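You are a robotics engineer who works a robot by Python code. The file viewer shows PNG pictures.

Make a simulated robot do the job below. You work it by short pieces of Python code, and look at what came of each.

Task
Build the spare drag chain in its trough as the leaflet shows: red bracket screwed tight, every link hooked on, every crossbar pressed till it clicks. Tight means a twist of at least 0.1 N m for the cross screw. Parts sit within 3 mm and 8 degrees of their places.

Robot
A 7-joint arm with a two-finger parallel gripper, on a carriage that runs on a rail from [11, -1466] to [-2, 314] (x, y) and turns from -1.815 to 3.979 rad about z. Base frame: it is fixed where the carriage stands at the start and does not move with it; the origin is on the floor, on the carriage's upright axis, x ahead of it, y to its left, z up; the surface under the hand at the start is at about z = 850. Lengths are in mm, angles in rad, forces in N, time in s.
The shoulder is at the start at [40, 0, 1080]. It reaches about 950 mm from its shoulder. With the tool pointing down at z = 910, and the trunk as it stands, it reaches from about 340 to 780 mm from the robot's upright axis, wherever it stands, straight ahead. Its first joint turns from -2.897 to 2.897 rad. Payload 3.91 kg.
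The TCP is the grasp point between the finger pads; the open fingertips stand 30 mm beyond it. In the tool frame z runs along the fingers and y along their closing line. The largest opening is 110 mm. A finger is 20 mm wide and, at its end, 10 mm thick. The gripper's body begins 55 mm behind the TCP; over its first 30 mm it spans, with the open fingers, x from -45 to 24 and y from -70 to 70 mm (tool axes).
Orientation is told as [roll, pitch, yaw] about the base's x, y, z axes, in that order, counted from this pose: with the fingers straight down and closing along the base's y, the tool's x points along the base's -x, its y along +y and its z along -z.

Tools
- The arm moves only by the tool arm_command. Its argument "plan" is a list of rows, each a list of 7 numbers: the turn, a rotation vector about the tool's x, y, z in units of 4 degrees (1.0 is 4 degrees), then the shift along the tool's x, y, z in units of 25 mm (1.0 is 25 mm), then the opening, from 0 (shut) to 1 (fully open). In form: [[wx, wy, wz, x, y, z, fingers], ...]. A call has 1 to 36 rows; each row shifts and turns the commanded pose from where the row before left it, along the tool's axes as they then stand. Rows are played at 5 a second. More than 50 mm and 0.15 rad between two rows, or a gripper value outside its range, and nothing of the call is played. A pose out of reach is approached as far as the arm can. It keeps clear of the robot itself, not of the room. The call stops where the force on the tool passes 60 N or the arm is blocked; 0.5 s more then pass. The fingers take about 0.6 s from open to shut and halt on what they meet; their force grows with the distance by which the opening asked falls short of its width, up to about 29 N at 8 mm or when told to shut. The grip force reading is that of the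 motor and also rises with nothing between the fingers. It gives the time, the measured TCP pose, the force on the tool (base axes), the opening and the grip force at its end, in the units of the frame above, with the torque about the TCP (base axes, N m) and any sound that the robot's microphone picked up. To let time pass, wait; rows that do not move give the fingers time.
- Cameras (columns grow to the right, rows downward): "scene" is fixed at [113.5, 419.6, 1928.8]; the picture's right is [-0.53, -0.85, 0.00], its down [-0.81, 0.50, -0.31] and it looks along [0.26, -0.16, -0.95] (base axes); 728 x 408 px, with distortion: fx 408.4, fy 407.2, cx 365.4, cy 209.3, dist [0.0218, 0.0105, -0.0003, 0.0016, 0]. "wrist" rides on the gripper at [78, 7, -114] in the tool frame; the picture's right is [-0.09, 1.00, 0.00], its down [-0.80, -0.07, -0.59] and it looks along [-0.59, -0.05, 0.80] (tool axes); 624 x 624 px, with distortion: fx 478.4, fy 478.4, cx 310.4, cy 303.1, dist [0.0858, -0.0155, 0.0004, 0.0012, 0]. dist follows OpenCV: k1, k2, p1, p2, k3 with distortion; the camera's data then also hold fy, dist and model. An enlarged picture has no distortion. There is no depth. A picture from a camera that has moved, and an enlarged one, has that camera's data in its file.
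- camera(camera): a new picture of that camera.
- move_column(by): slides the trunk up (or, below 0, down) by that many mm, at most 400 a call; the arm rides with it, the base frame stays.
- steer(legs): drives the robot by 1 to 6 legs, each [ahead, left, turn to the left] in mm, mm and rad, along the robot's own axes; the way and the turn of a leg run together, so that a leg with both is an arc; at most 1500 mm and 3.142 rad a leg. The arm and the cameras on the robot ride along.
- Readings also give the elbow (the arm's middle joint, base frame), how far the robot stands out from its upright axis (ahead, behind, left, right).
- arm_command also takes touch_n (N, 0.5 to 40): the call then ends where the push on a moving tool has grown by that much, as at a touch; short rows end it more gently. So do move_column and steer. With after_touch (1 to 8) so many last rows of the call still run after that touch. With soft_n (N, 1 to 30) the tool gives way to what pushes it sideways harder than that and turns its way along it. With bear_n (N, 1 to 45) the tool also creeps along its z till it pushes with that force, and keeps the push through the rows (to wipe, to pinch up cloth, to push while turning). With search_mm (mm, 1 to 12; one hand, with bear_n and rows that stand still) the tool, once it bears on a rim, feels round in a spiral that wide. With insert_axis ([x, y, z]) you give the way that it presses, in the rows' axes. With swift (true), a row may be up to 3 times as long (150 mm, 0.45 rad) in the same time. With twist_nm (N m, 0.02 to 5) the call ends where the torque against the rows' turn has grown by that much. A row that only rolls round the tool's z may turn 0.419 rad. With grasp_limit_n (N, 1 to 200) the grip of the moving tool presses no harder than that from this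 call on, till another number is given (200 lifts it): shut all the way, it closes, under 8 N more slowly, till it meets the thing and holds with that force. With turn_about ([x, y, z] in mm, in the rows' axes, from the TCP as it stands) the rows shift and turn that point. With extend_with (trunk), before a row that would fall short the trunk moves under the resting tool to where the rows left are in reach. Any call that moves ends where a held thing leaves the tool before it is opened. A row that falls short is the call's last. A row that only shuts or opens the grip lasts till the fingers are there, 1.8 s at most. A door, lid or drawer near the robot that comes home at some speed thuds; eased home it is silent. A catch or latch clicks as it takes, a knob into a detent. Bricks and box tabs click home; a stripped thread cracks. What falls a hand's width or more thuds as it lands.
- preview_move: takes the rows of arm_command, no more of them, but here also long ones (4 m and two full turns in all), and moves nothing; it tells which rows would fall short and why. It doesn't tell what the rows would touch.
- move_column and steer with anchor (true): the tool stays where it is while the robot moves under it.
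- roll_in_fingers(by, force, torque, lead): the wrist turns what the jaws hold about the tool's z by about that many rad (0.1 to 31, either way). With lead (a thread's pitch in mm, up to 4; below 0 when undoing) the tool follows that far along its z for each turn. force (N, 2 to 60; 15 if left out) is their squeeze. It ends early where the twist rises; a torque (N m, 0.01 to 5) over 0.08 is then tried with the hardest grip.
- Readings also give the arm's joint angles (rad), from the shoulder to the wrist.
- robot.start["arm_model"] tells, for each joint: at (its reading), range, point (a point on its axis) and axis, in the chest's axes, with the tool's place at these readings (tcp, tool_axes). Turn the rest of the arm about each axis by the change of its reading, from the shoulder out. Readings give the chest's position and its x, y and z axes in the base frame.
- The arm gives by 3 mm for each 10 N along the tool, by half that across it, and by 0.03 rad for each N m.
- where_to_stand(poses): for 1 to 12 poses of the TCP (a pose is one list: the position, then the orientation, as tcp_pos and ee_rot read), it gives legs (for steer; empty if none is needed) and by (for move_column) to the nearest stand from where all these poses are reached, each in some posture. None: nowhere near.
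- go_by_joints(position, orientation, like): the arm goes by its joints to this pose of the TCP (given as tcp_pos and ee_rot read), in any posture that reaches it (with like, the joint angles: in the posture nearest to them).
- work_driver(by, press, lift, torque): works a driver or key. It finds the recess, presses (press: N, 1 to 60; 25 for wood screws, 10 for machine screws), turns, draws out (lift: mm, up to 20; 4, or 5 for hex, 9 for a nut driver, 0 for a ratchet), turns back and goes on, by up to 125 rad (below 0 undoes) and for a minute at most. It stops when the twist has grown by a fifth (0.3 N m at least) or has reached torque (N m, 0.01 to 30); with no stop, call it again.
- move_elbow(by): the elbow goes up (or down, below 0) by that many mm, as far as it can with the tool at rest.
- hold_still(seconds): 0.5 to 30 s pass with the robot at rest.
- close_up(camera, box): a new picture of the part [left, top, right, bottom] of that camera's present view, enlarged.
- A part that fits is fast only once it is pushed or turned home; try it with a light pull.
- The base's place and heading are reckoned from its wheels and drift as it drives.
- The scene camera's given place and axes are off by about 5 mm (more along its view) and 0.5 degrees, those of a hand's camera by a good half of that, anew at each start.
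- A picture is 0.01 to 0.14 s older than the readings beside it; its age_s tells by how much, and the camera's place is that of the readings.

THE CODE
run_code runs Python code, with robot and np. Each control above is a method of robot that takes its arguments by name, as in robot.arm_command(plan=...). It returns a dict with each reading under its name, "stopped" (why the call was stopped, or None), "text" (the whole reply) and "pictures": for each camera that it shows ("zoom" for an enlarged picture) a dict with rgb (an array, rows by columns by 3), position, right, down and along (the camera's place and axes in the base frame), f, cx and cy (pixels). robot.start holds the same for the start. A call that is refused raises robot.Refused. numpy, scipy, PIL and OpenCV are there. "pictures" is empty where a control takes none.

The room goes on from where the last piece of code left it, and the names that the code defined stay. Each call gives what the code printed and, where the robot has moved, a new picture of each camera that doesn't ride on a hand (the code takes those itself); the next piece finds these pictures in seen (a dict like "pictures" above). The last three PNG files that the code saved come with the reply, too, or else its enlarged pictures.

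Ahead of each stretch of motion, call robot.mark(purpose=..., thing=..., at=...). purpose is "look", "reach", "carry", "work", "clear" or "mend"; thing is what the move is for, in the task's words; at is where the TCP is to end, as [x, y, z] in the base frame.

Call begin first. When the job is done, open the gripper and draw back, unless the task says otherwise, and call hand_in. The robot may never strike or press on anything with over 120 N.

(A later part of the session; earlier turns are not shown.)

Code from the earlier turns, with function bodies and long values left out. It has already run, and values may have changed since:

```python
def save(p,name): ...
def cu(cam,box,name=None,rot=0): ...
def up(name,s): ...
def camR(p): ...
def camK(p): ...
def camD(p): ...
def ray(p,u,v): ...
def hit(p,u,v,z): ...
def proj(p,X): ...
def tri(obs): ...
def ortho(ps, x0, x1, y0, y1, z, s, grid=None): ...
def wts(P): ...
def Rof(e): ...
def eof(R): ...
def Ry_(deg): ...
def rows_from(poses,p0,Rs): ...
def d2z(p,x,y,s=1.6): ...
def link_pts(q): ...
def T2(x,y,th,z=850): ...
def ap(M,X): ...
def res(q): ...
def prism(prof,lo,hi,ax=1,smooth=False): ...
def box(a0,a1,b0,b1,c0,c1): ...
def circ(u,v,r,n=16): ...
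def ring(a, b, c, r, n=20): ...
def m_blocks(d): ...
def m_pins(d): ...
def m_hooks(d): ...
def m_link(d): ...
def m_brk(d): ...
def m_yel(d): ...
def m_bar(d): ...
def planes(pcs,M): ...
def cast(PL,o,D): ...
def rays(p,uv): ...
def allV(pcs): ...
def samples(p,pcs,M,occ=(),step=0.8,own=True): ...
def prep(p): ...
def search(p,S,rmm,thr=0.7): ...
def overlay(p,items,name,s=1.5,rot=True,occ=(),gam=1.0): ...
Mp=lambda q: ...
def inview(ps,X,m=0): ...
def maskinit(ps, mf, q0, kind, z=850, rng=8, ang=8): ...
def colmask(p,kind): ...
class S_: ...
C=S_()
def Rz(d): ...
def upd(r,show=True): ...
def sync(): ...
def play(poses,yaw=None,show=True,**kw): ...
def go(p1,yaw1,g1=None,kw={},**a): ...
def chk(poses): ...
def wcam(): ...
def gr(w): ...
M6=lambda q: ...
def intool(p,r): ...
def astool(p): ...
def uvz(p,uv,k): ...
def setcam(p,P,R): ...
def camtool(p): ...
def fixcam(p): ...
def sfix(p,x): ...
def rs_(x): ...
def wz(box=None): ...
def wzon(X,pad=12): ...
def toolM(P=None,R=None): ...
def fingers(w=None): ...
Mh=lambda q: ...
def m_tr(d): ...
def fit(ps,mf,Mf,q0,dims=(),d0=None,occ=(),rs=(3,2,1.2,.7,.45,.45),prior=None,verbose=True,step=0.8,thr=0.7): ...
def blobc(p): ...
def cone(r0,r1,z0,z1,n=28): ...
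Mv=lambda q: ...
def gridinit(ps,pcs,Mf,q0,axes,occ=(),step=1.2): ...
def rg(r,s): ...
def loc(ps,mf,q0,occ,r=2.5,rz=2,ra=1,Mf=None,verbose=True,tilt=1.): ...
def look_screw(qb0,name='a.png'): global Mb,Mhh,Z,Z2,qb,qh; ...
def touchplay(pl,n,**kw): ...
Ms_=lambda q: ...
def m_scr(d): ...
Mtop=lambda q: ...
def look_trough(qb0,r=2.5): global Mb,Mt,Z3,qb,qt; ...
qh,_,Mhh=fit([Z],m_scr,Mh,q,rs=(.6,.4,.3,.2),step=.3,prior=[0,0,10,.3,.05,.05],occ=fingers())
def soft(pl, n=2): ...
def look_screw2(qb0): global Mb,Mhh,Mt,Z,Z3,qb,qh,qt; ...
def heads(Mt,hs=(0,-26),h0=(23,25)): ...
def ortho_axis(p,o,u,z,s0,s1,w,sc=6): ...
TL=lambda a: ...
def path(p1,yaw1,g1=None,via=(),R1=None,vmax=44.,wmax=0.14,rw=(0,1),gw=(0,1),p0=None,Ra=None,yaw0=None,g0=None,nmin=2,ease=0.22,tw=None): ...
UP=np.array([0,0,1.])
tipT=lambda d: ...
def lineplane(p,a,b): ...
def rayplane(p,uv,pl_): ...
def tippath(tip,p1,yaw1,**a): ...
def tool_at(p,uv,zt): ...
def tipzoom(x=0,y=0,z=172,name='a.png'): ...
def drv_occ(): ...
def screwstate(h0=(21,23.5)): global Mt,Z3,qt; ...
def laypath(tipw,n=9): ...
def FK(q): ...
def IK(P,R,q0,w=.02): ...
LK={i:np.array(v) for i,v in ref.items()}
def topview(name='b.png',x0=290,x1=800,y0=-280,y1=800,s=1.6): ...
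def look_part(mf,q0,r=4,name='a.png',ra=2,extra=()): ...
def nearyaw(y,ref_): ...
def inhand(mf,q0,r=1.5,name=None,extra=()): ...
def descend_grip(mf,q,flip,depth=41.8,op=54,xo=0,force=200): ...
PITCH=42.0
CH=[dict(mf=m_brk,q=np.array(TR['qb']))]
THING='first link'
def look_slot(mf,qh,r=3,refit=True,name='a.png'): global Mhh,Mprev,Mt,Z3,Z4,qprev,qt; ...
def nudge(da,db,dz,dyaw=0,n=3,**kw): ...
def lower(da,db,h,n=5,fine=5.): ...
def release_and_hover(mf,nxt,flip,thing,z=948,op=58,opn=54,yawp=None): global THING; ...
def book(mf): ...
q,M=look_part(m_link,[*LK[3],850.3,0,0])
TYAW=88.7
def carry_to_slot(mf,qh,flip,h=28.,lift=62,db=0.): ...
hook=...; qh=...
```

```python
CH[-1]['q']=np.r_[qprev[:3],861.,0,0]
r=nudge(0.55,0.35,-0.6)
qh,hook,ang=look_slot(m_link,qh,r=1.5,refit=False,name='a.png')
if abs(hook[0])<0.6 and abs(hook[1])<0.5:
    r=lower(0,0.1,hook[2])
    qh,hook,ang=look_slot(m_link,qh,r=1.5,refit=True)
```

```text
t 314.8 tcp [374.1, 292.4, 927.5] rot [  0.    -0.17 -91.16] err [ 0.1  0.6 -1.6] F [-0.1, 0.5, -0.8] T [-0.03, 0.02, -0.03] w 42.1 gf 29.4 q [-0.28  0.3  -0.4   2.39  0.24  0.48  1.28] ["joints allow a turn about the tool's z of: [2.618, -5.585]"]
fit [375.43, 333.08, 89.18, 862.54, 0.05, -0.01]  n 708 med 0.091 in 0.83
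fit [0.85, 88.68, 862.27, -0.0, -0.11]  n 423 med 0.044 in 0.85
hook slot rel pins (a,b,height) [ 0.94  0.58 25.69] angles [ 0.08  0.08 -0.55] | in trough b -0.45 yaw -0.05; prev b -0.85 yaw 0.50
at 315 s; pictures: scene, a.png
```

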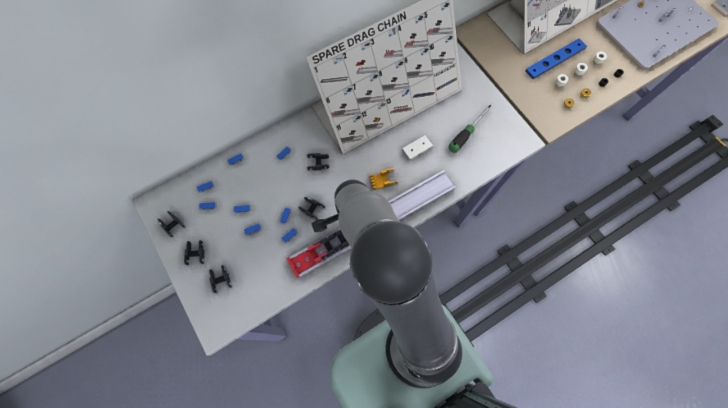

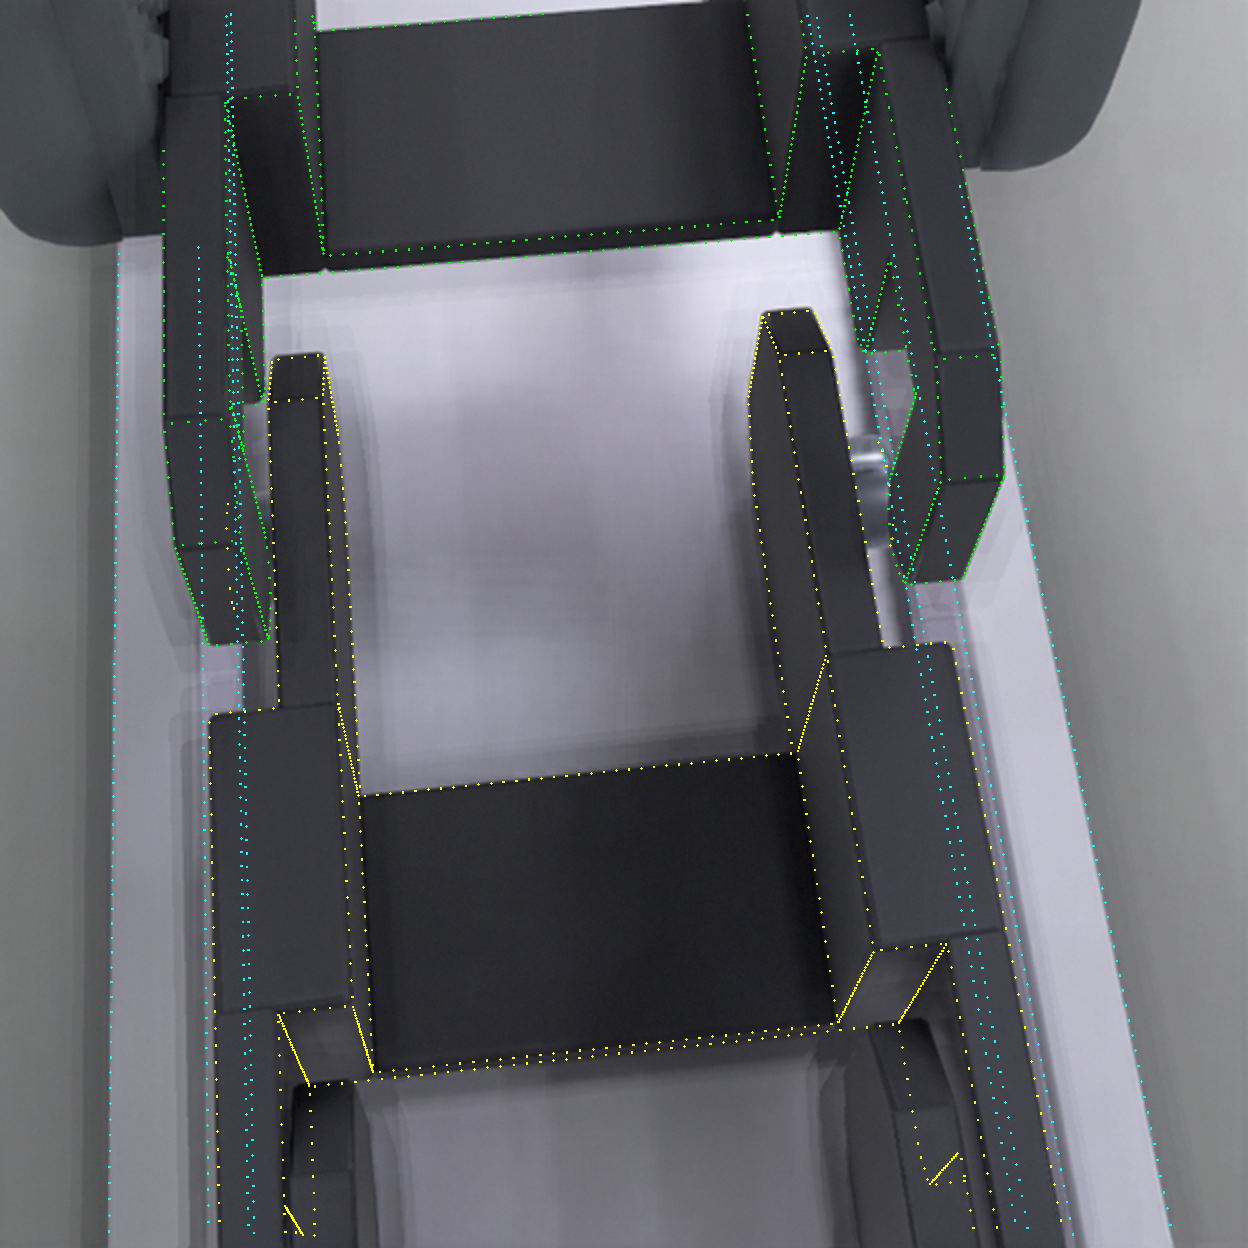

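```python
r=lower(-0.05,-0.15,hook[2])
qh,hook,ang=look_slot(m_link,qh,r=2,refit=True)
```

```text
t 317.8 tcp [374.0, 290.3, 902.4] rot [  0.    -0.17 -91.16] err [-0.1 -1.4  3.5] F [0.1, -0.6, 0.1] T [0.04, -0.04, 0.01] w 42.1 gf 29.4 q [-0.23  0.36 -0.35  2.4   0.3   0.41  1.22] ["joints allow a turn about the tool's z of: [2.618, -5.585]", "stopped in row 12: the force on the tool changed by as much as was asked; the commanded pose now lies on the row's line, as far along as the tool got"]
STOPPED stopped in row 12: the force on the tool changed by as much as was asked; the commanded pose now lies on the row's line, as far along as the tool got
went down 26.7 of 25.7
fit [0.35, 0.12, 0.22, 40.65, 0.08, 0.05]  n 783 med 0.068 in 0.87
fit [375.54, 333.86, 88.66, 861.84, 0.0, -0.01]  n 654 med 0.081 in 0.85
fit [0.53, 88.67, 861.41, -0.01, -0.11]  n 392 med 0.051 in 0.80
hook slot rel pins (a,b,height) [ 0.2   0.27 -0.07] angles [ 0.08 -0.03 -0.1 ] | in trough b -0.22 yaw -0.11; prev b -0.53 yaw -0.01
at 318 s; pictures: scene, a.png
```

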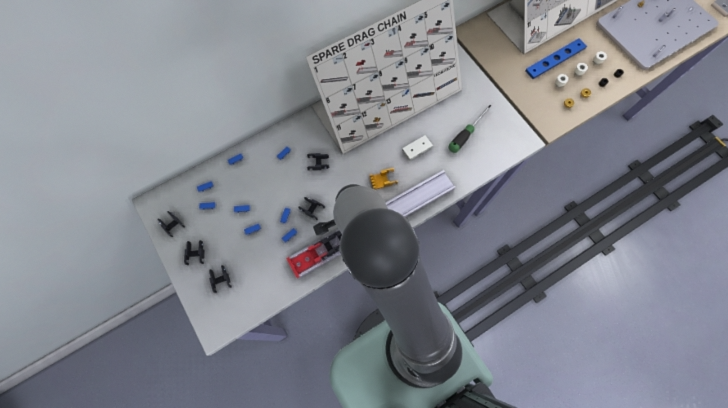

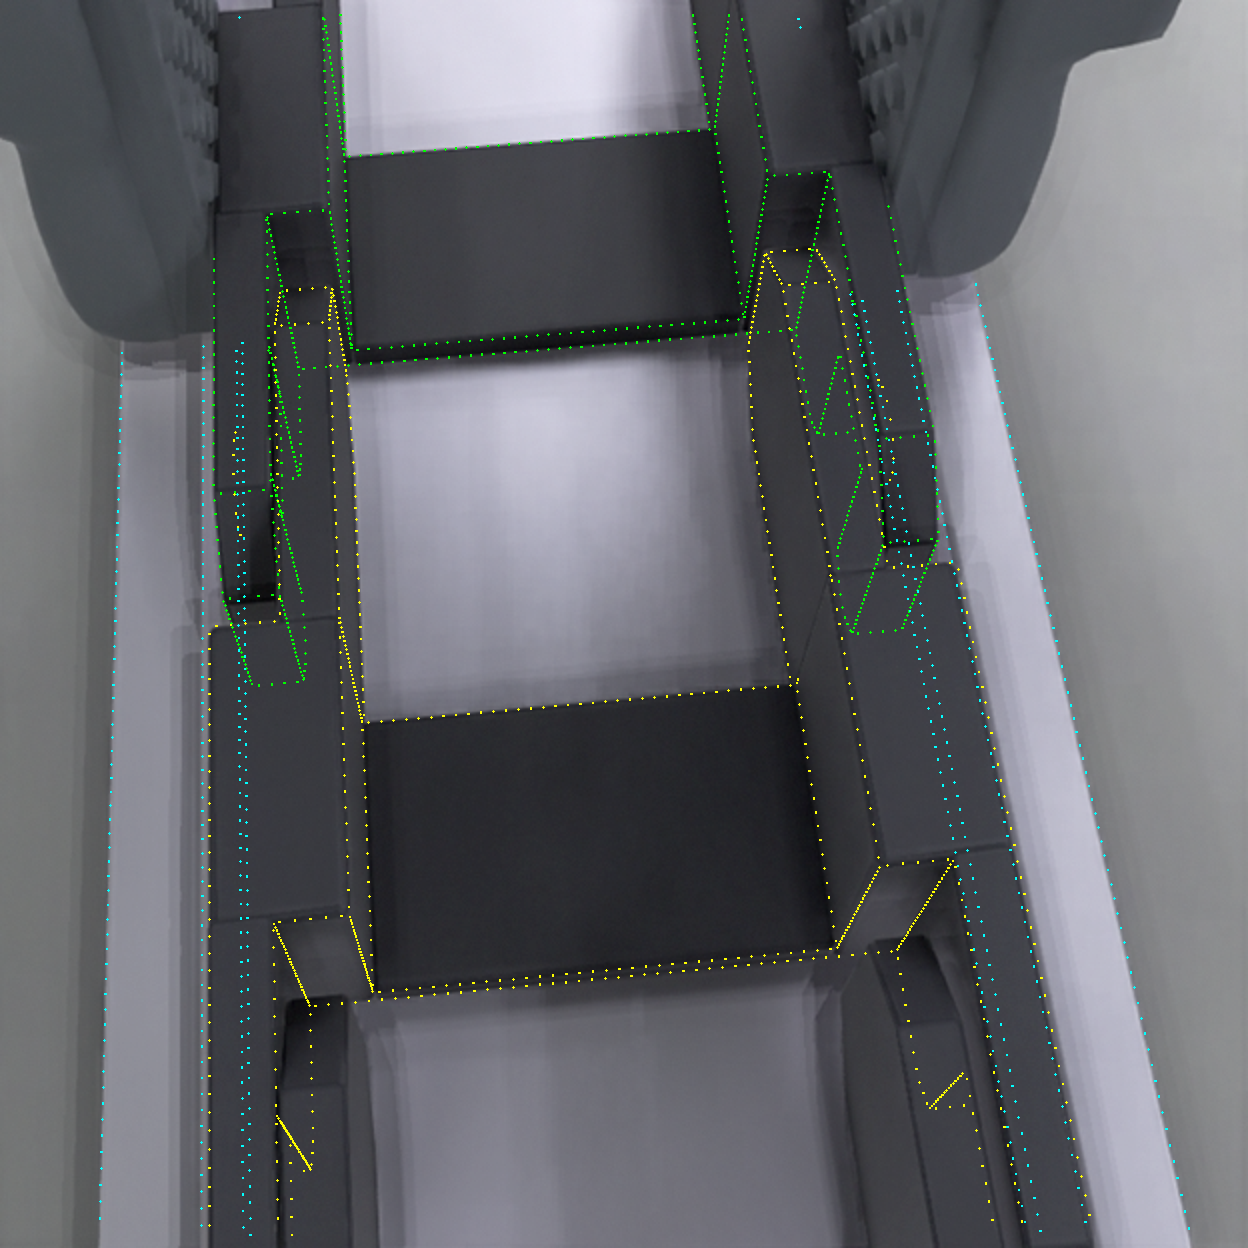

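```python
book(m_link)
r=release_and_hover(m_link,LK[7]+[-1.5,1.5,0],False,'fourth link')
q,M=look_part(m_link,[*(LK[7]+[-1.5,1.5,0]),850.3,0,0])
```

```text
booked [374.26 292.08 861.75] 88.57
t 323.1 tcp [659.8, 706.5, 948.5] rot [-0.11 -0.17 11.97] err [-0.2  0.3  0.5] F [-1.0, -0.7, -0.3] T [-0.01, 0.01, 0.0] w 57.3 gf 0.0 q [-0.54  1.24  0.07  0.48 -0.07  1.42  0.37] ["joints allow a turn about the tool's z of: [2.793, -3.491]"]
fit [659.68, 706.09, 191.56, 849.06, 0.04, 0.0]  n 1064 med 0.083 in 0.86
at 323 s; pictures: scene, a.png
```

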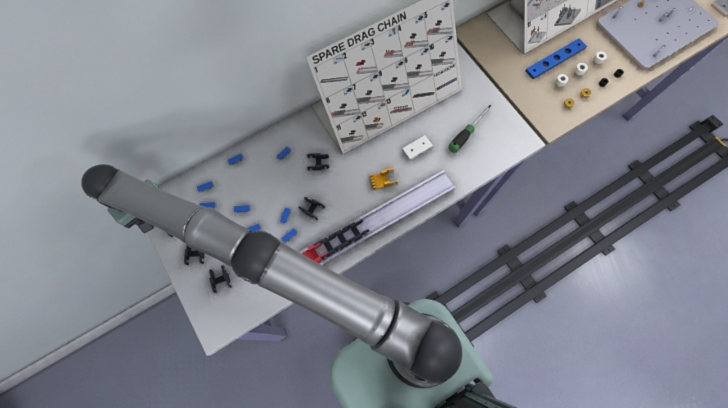

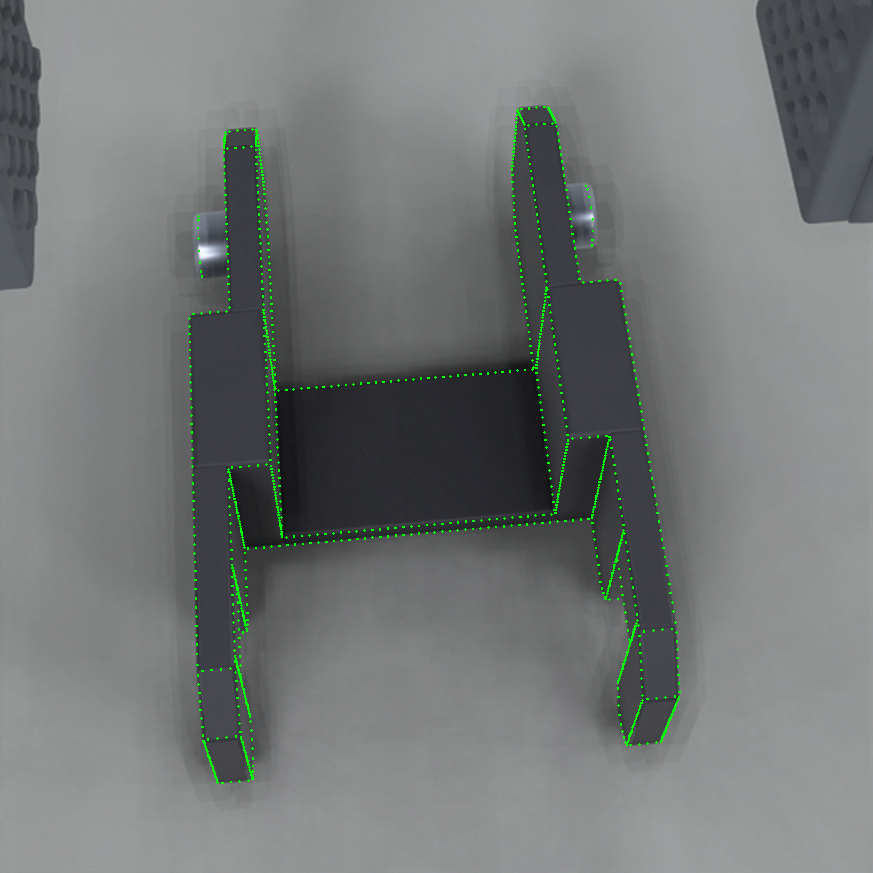

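```python
q[3]=max(q[3],849.6)
qh=descend_grip(m_link,q,False)
if qh is not None:
    r=carry_to_slot(m_link,qh,False,h=29.5)
    qh,hook,ang=look_slot(m_link,qh)
```

```text
t 324.6 tcp [660.2, 706.7, 891.3] rot [-0.11 -0.17 11.97] err [ 0.5  0.6 -0.1] F [0.0, -0.2, -1.4] T [0.01, -0.03, -0.02] w 54.3 gf 0.1 q [-0.54  1.29  0.07  0.54 -0.07  1.31  0.37] ["joints allow a turn about the tool's z of: [2.793, -3.491]"]
fit [-0.13, -0.95, 0.1, 41.79, 0.02, -0.13]  n 1031 med 0.061 in 0.93
t 325.6 tcp [660.1, 706.8, 891.3] rot [-0.06 -0.06 11.69] err [ 0.4  0.7 -0.1] F [0.5, 0.2, -0.2] T [-0.02, -0.01, 0.01] w 42.2 gf 29.3 q [-0.54  1.29  0.07  0.54 -0.07  1.31  0.38] ['mean force: [0.11, -0.24, 0.02]', "joints allow a turn about the tool's z of: [2.793, -3.491]"]
t 330.1 tcp [372.5, 250.0, 930.5] rot [ -0.06  -0.17 -90.99] err [-0.8 -0.2 -1.5] F [1.4, 0.0, 0.1] T [-0.01, 0.01, 0.0] w 42.2 gf 29.0 q [-0.18  0.3  -0.43  2.38  0.24  0.51  1.16] ["joints allow a turn about the tool's z of: [2.793, -5.411]"]
fit [-0.17, 0.14, -0.18, 41.7, 0.03, -0.02]  n 982 med 0.048 in 0.91
fit [374.73, 291.86, 88.54, 861.16, 0.04, -0.01]  n 671 med 0.073 in 0.83
fit [0.2, 88.58, 860.9, -0.0, -0.12]  n 493 med 0.047 in 0.84
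hook slot rel pins (a,b,height) [ 0.17  0.44 29.13] angles [-0.01  0.03  0.44] | in trough b 0.09 yaw 0.40; prev b -0.20 yaw -0.04
at 330 s; pictures: scene, a.png
```

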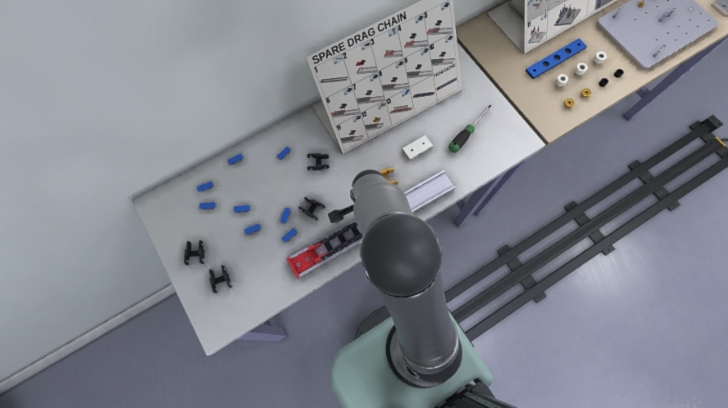

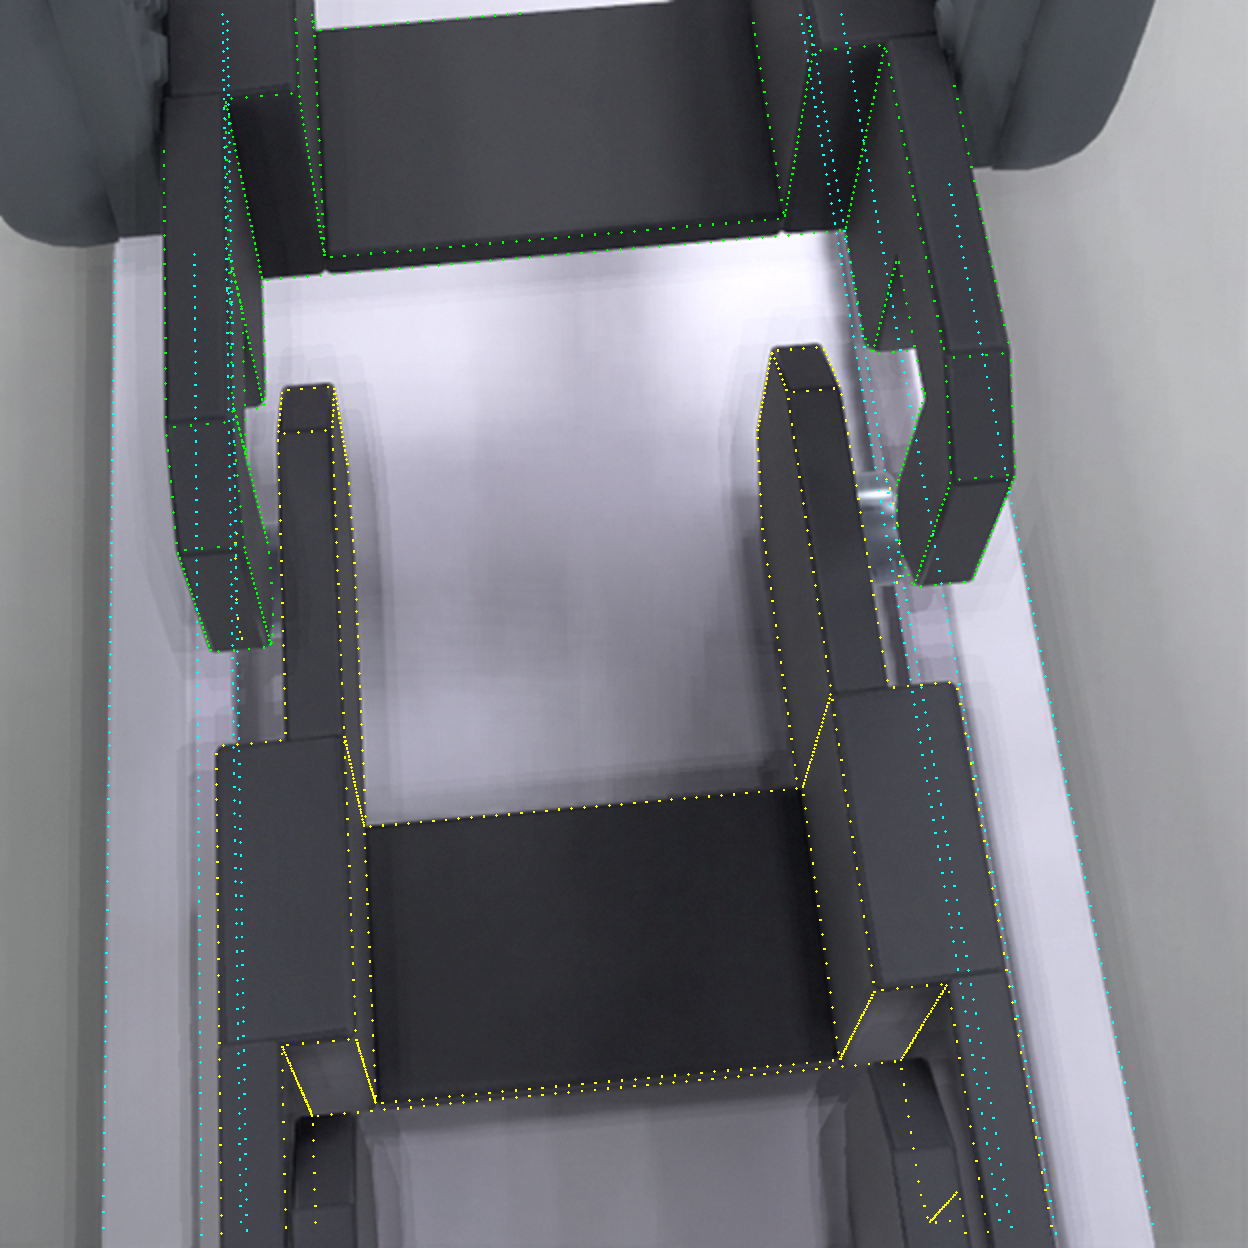

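```python
CH[-1]['q']=np.r_[qprev[:3],861.,0,0]
r=lower(0,-0.3,hook[2])
qh,hook,ang=look_slot(m_link,qh,r=2,refit=True)
```

```text
t 333.1 tcp [374.1, 250.2, 902.8] rot [ -0.06  -0.06 -90.99] err [ 0.5 -0.   4.4] F [0.3, 0.2, -0.6] T [0.01, -0.01, -0.01] w 42.2 gf 28.9 q [-0.13  0.37 -0.37  2.39  0.32  0.42  1.09] ["joints allow a turn about the tool's z of: [2.793, -5.585]", "stopped in row 13: the force on the tool changed by as much as was asked; the commanded pose now lies on the row's line, as far along as the tool got"]
STOPPED stopped in row 13: the force on the tool changed by as much as was asked; the commanded pose now lies on the row's line, as far along as the tool got
went down 29.2 of 29.1
fit [-0.08, 0.19, -0.17, 41.55, -0.14, 0.09]  n 809 med 0.074 in 0.87
fit [374.31, 291.89, 88.99, 861.19, 0.03, -0.02]  n 633 med 0.076 in 0.85
fit [0.2, 88.59, 860.82, -0.0, -0.09]  n 431 med 0.044 in 0.82
hook slot rel pins (a,b,height) [ 0.23 -0.18  0.1 ] angles [-0.16 -0.08 -0.02] | in trough b -0.66 yaw 0.39; prev b -0.20 yaw 0.40
at 333 s; pictures: scene, a.png
```

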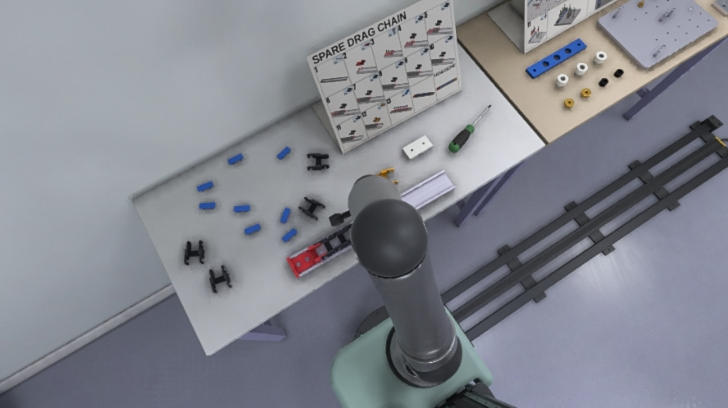

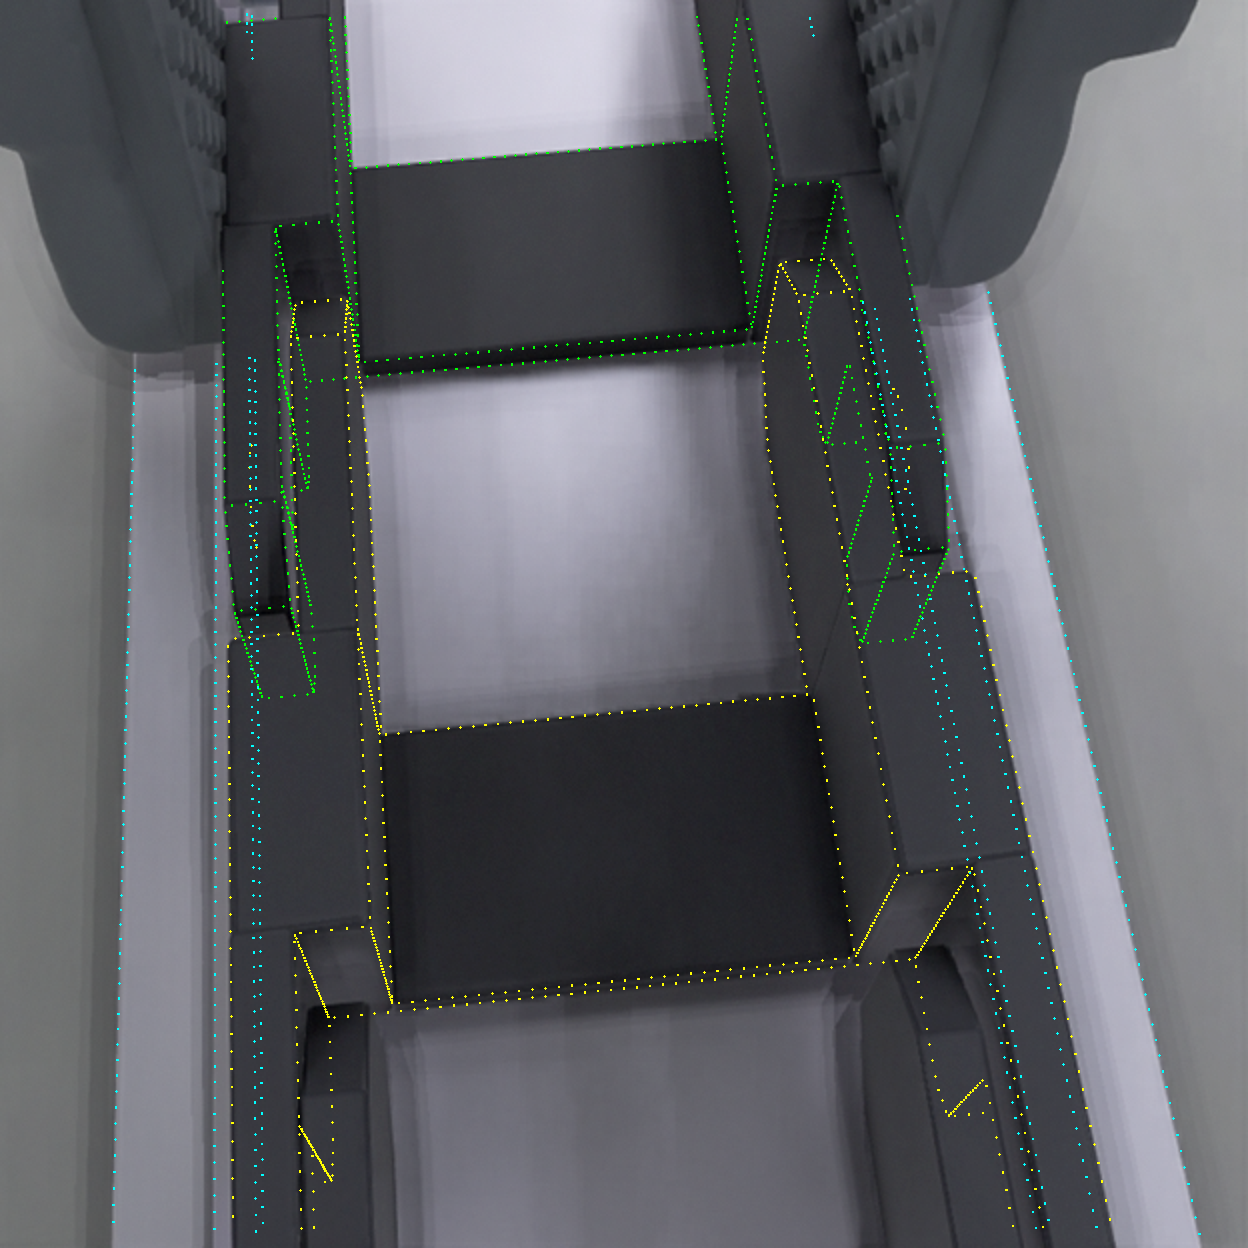

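```python
TYAW=88.6
def next_link(idx,name,flip=False,mf=m_link,prevmf=m_link,db=0.1):
    global q,M,qh,hook,ang
    book(prevmf);g=LK[idx]+[-1.5,1.5,0]
    release_and_hover(mf,g,flip,name)
    q,M=look_part(mf,[*g,850.3,0,0],name='b.png')
    if fit.q[0]<700 or fit.q[2]<.75 or np.linalg.norm(q[:2]-g[:2])>4: print('CHECK PICTURE');return
    q[3]=max(q[3],849.6)
    qh=descend_grip(mf,q,flip)
    if qh is None: return
    if abs(C.last['width']-42.3)>1: print('width?');return
    carry_to_slot(mf,qh,flip,h=29.5,db=db)
    qh,hook,ang=look_slot(mf,qh);CH[-1]['q']=np.r_[qprev[:3],861.,0,0]
next_link(5,'fifth link')
```

```text
booked [373.75 250.12 861.25] 88.97
t 337.8 tcp [549.4, 684.8, 946.8] rot [ -0.11   0.23 -27.22] err [-2.4 -0.3 -1.2] F [-0.2, -0.5, -0.7] T [0.0, -0.01, -0.02] w 58.2 gf 0.0 q [-0.65  0.83 -0.06  1.3   0.05  1.02  1.06] ["joints allow a turn about the tool's z of: [2.443, -4.712]"]
fit [554.36, 685.28, 152.87, 850.3, 0.16, 0.18]  n 1056 med 0.060 in 0.90
t 339.2 tcp [553.1, 685.1, 892.3] rot [ -0.11   0.23 -27.22] err [-1.3 -0.2  0.2] F [0.5, 0.3, -1.0] T [-0.02, -0.02, 0.0] w 54.2 gf 0.1 q [-0.65  0.91 -0.06  1.31  0.06  0.93  1.06] ["joints allow a turn about the tool's z of: [2.443, -4.712]"]
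fit [0.98, -0.77, -0.06, 43.56, 0.15, -0.3]  n 1018 med 0.055 in 0.94
t 340.4 tcp [553.1, 685.0, 892.1] rot [ -0.11   0.23 -27.22] err [-1.3 -0.3  0. ] F [-0.5, 0.7, 0.1] T [0.0, 0.0, 0.0] w 42.1 gf 29.0 q [-0.65  0.91 -0.06  1.31  0.06  0.93  1.06] ['mean force: [-0.23, -0.25, -0.08]', "joints allow a turn about the tool's z of: [2.443, -4.712]"]
t 344.0 tcp [374.0, 207.0, 933.0] rot [ -0.06   0.17 -91.5 ] err [ 1.3 -0.2 -0.8] F [-0.2, -0.3, 0.2] T [-0.02, 0.03, -0.02] w 42.1 gf 29.3 q [-0.07  0.32 -0.44  2.34  0.27  0.53  1.02] ["joints allow a turn about the tool's z of: [2.793, -5.411]"]
fit [0.93, 0.16, -0.02, 43.39, -0.04, -0.37]  n 985 med 0.046 in 0.91
fit [372.6, 249.77, 89.22, 861.37, 0.05, 0.0]  n 647 med 0.083 in 0.82
fit [0.58, 88.75, 861.22, 0.0, 0.03]  n 546 med 0.048 in 0.81
hook slot rel pins (a,b,height) [ 0.31 -1.1  28.86] angles [-0.09  0.36 -0.66] | in trough b -1.80 yaw -0.19; prev b -0.58 yaw 0.46
at 344 s; pictures: scene, b.png, a.png
```

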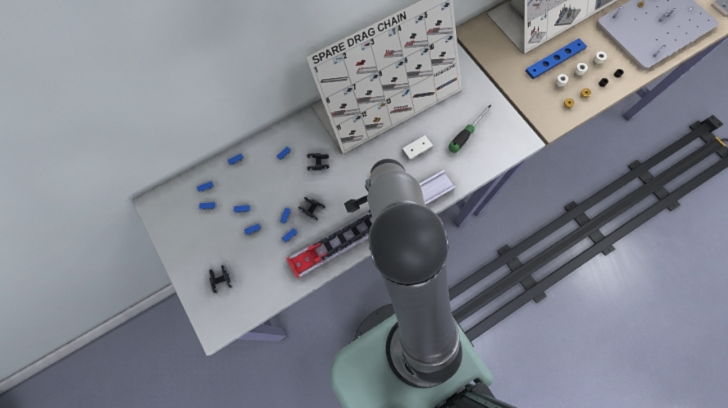

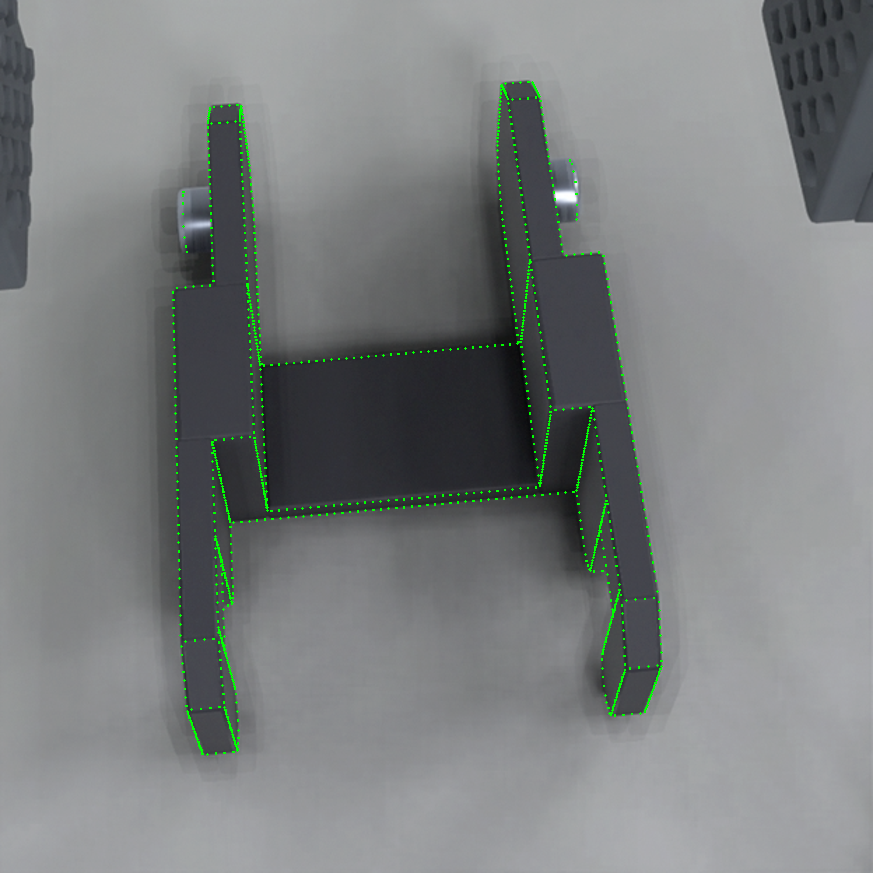

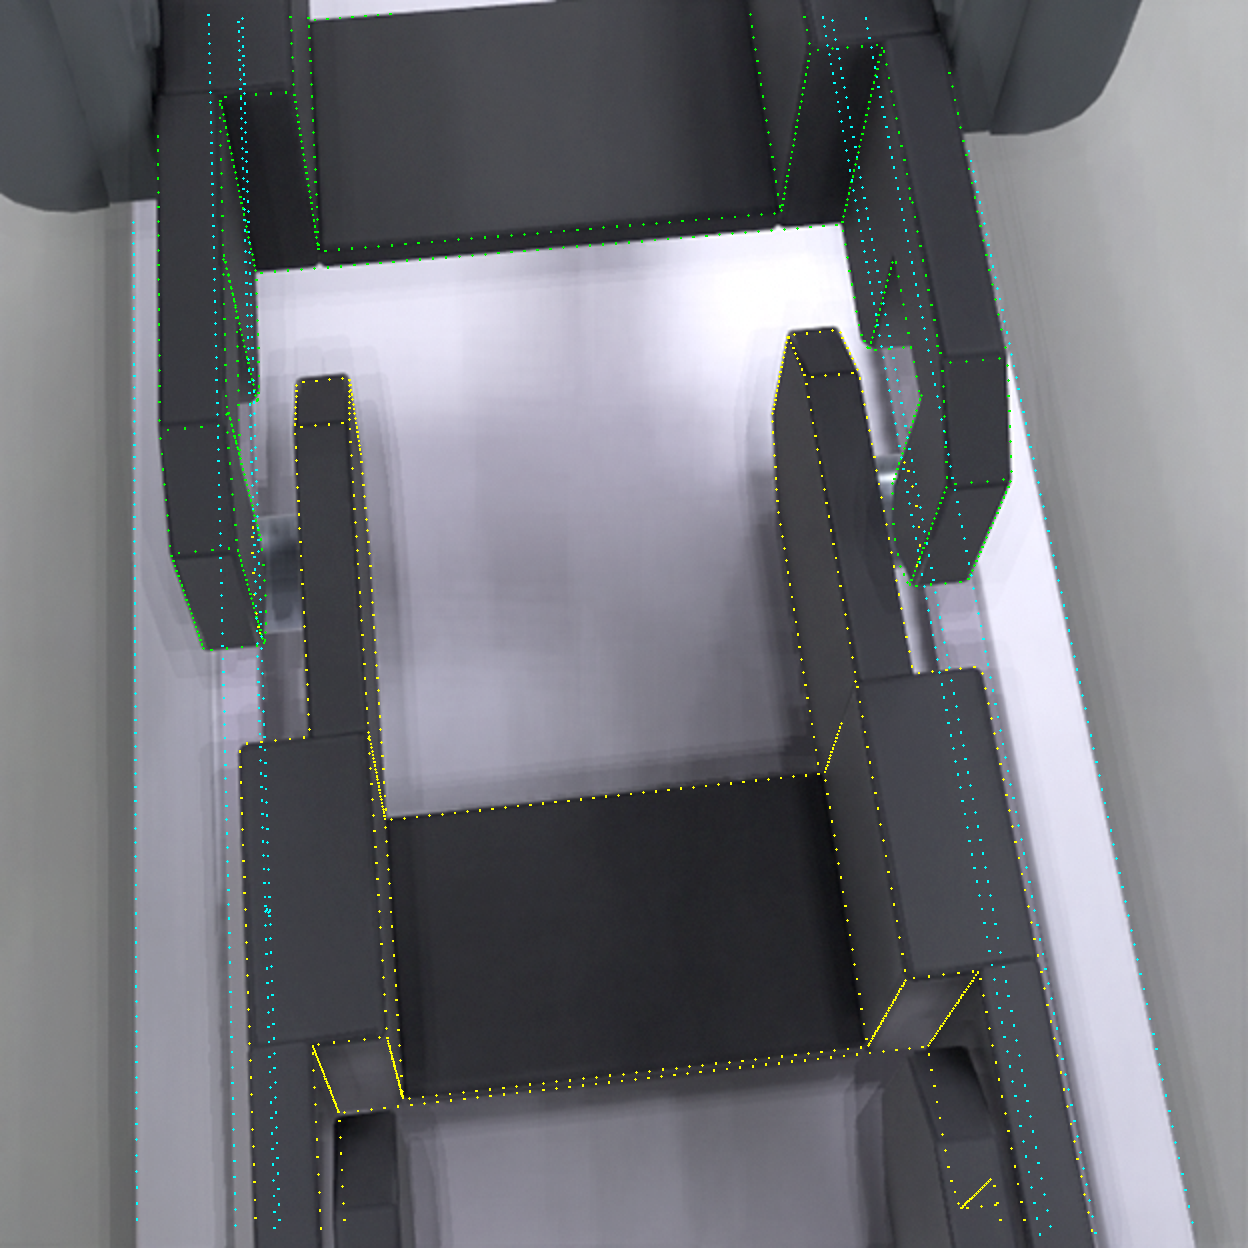

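```python
def settle_link(mf=m_link):
    global qh,hook,ang
    if abs(hook[1])>.5 or abs(hook[0])>1.3:
        db=-hook[1]+0.12;db=np.sign(db)*max(abs(db)-.45,abs(db)*.5);da=-hook[0]*.5 if abs(hook[0])>.5 else 0
        nudge(da,db,-(hook[2]-26.3))
        qh,hook,ang=look_slot(mf,qh,r=2,refit=False,name='b.png')
    if abs(hook[1])<=.62 and abs(hook[0])<=1.3:
        lower(-.3*hook[0],-.4*(hook[1]-.1),hook[2])
        qh,hook,ang=look_slot(mf,qh,r=2,refit=True)
settle_link()
```

```text
t 344.8 tcp [373.1, 205.7, 931.7] rot [ -0.06   0.17 -91.5 ] err [ 1.1 -1.5  0.5] F [-0.5, -0.2, 0.5] T [0.01, -0.01, 0.01] w 42.1 gf 29.0 q [-0.07  0.32 -0.44  2.34  0.27  0.52  1.01] ["joints allow a turn about the tool's z of: [2.793, -5.411]"]
fit [372.6, 250.74, 89.22, 860.02, 0.05, 0.01]  n 617 med 0.084 in 0.83
fit [0.59, 88.78, 859.87, -0.0, 0.03]  n 527 med 0.065 in 0.82
hook slot rel pins (a,b,height) [-0.67 -0.35 27.66] angles [-0.09  0.36 -0.66] | in trough b -1.05 yaw -0.22; prev b -0.59 yaw 0.45
t 347.6 tcp [371.9, 207.9, 905.5] rot [ -0.17   0.17 -91.5 ] err [0.1 0.5 6.5] F [0.1, 0.7, -0.3] T [-0.02, 0.0, -0.01] w 42.1 gf 29.1 q [-0.02  0.39 -0.39  2.36  0.34  0.45  0.96] ["joints allow a turn about the tool's z of: [2.793, -5.411]", "stopped in row 12: the force on the tool changed by as much as was asked; the commanded pose now lies on the row's line, as far along as the tool got"]
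STOPPED stopped in row 12: the force on the tool changed by as much as was asked; the commanded pose now lies on the row's line, as far along as the tool got
went down 25.7 of 27.7
fit [1.01, 0.16, 0.03, 43.23, -0.02, -0.22]  n 786 med 0.071 in 0.89
fit [373.36, 250.04, 88.58, 861.84, 0.01, -0.01]  n 655 med 0.080 in 0.88
fit [-0.01, 88.76, 861.59, -0.0, 0.03]  n 450 med 0.049 in 0.84
hook slot rel pins (a,b,height) [0.32 0.33 0.35] angles [-0.03  0.23 -0.07] | in trough b 0.49 yaw -0.25; prev b 0.01 yaw -0.18
at 348 s; pictures: scene, b.png, a.png
```

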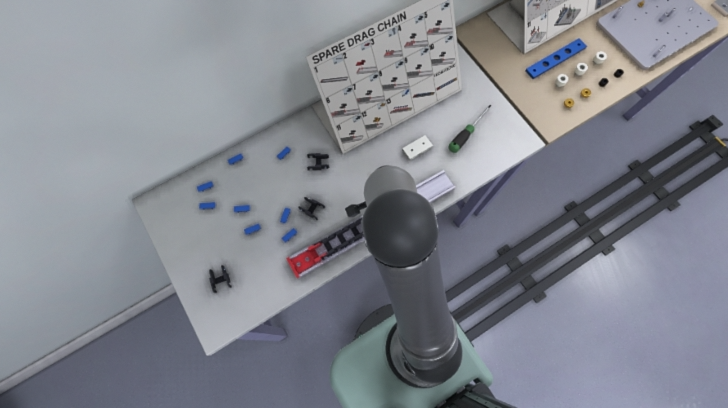

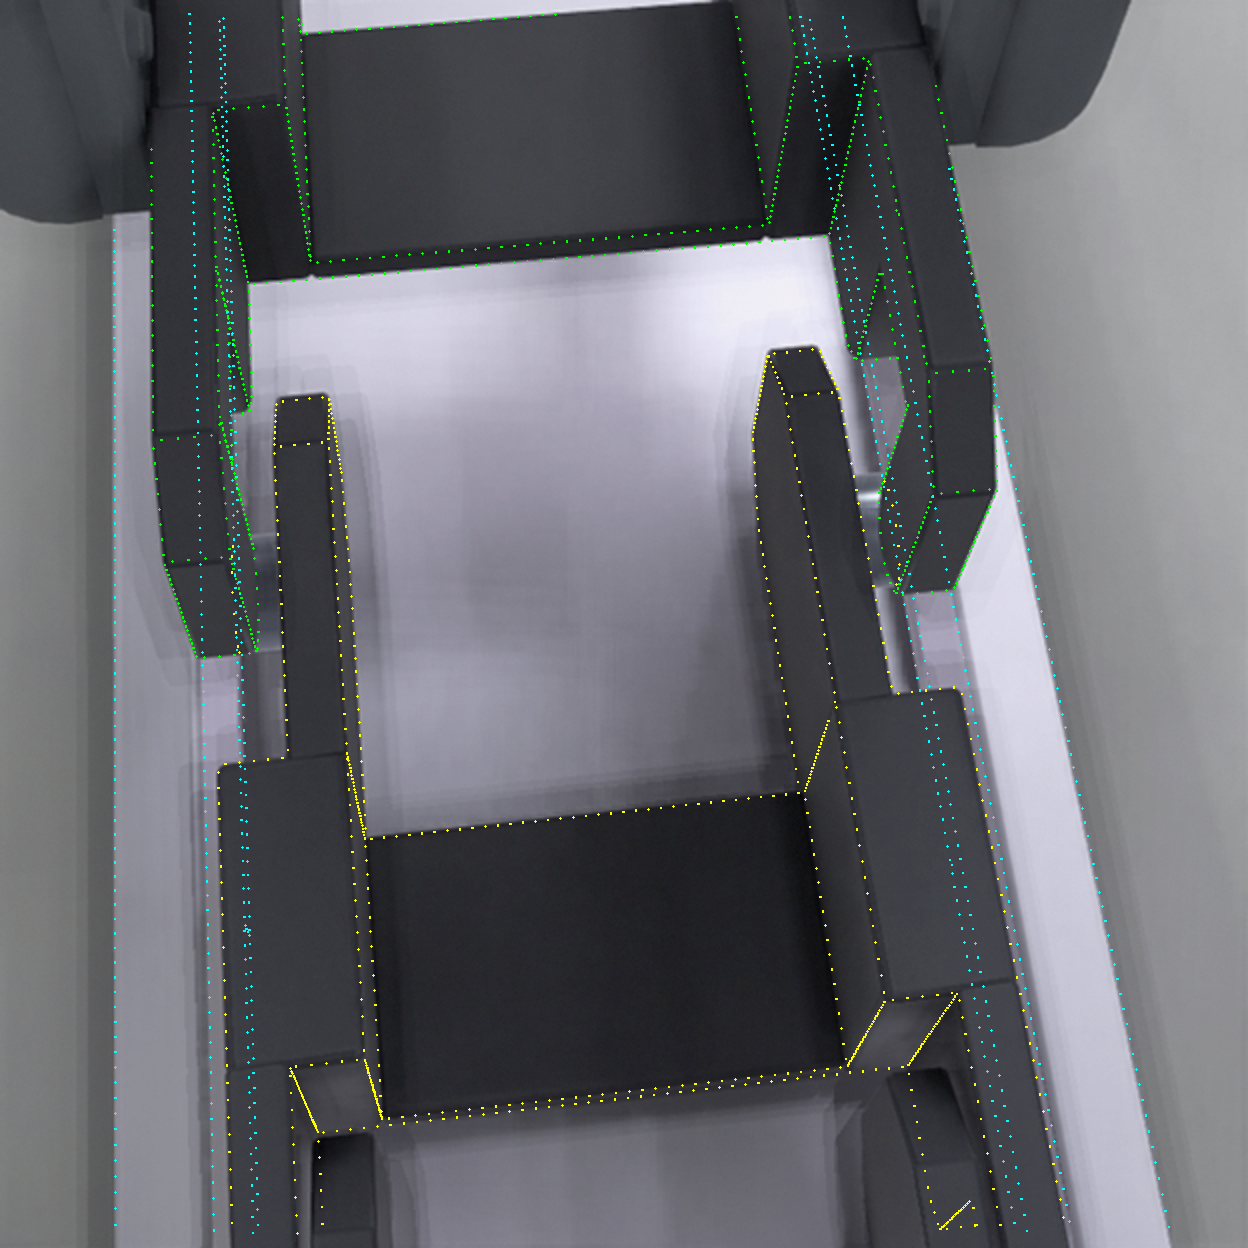

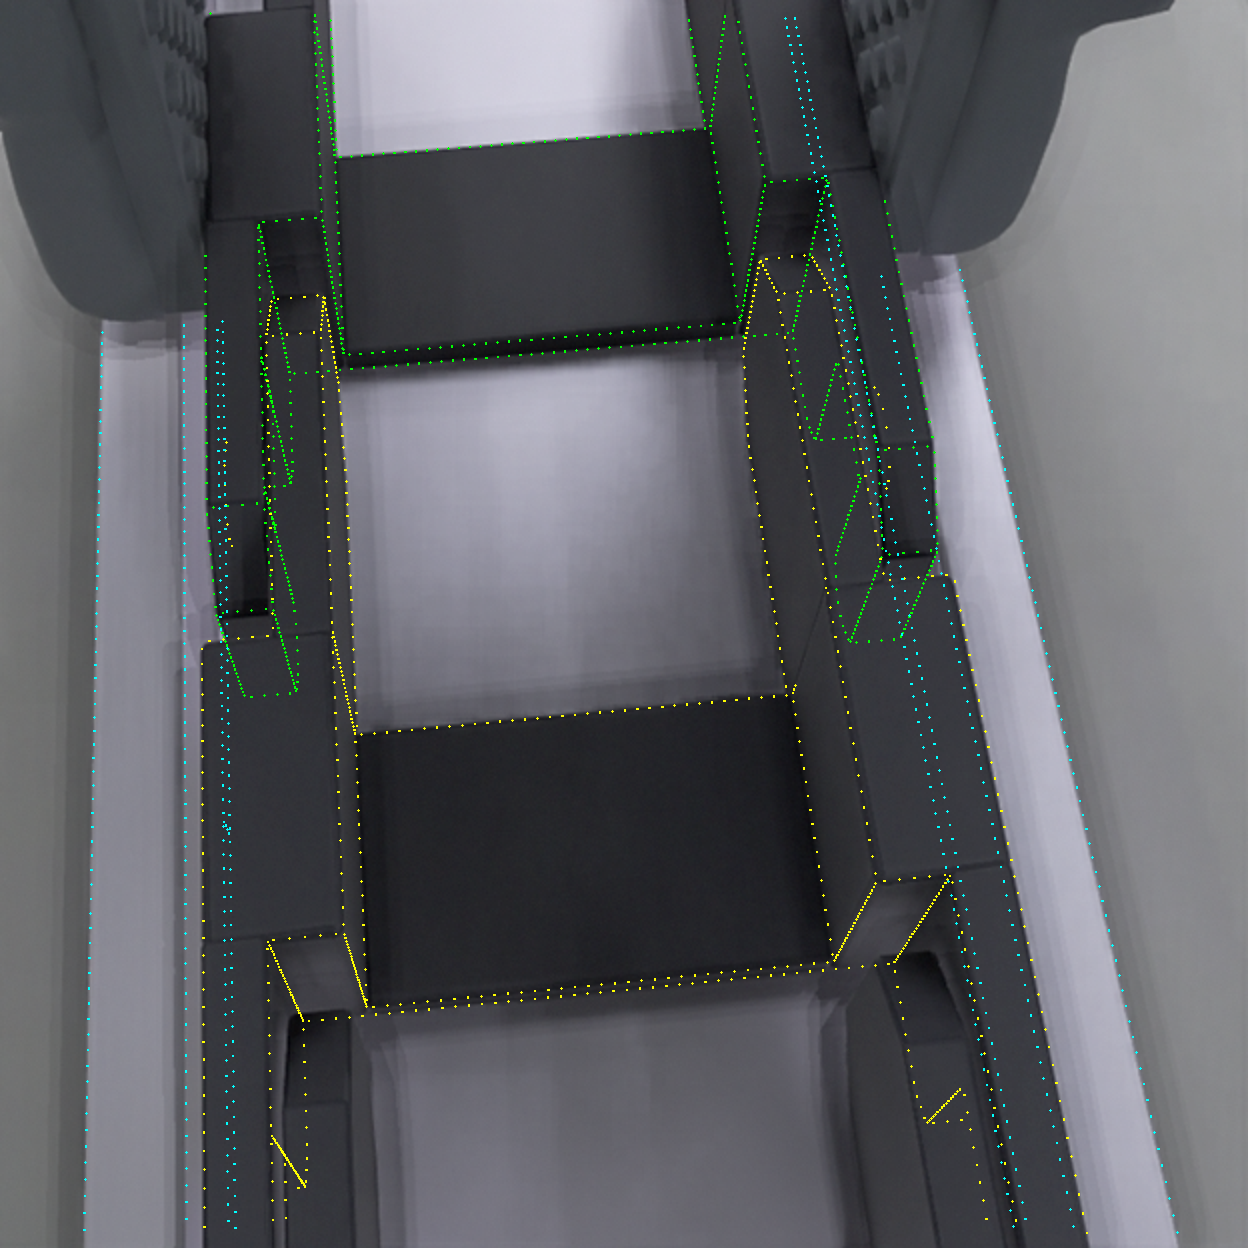

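```python
next_link(6,'sixth link')
```

```text
booked [371.98 208.37 862.27] 88.51
t 352.3 tcp [454.6, 658.6, 949.4] rot [ -0.06  -0.06 -11.29] err [ 1.4 -0.1  1.4] F [-0.4, 0.8, 0.6] T [0.03, 0.01, -0.01] w 58.1 gf 0.1 q [-0.68  0.61  0.    1.71 -0.    0.82  0.89] ["joints allow a turn about the tool's z of: [2.967, -4.712]"]
fit [453.28, 658.61, 168.49, 848.28, 0.11, 0.02]  n 1037 med 0.070 in 0.88
t 353.8 tcp [452.0, 658.5, 891.4] rot [ -0.06  -0.06 -11.29] err [-1.3 -0.1  0. ] F [0.2, -0.1, 0.4] T [0.01, 0.02, 0.0] w 54.2 gf 0.0 q [-0.68  0.7   0.    1.74 -0.    0.7   0.89] ["joints allow a turn about the tool's z of: [2.967, -4.712]"]
fit [-1.76, 0.44, 0.11, 41.69, 0.11, -0.11]  n 1005 med 0.062 in 0.93
t 354.8 tcp [452.0, 658.4, 891.3] rot [ -0.06  -0.06 -11.29] err [-1.3 -0.2 -0.1] F [1.2, 0.1, 0.3] T [0.0, -0.03, -0.01] w 42.0 gf 28.6 q [-0.68  0.7   0.    1.74 -0.    0.7   0.89] ['mean force: [-0.15, 0.11, 0.39]', "joints allow a turn about the tool's z of: [2.967, -4.712]"]
t 358.7 tcp [372.1, 168.8, 932.9] rot [  0.     0.06 -91.21] err [1.2 0.7 1. ] F [-0.1, -0.3, -0.1] T [-0.01, 0.0, 0.01] w 42.0 gf 29.2 q [ 0.03  0.34 -0.45  2.3   0.28  0.55  0.9 ] ["joints allow a turn about the tool's z of: [2.967, -5.236]"]
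fit [-1.68, 0.13, 0.14, 41.53, 0.0, -0.11]  n 984 med 0.043 in 0.91
fit [370.41, 209.59, 88.59, 859.96, 0.04, -0.0]  n 620 med 0.086 in 0.85
fit [-0.52, 88.72, 859.73, -0.0, -0.04]  n 482 med 0.046 in 0.83
hook slot rel pins (a,b,height) [-1.1  -1.59 30.36] angles [-0.04  0.11 -0.01] | in trough b -0.98 yaw -0.14; prev b 0.52 yaw -0.13
at 359 s; pictures: scene, b.png, a.png
```

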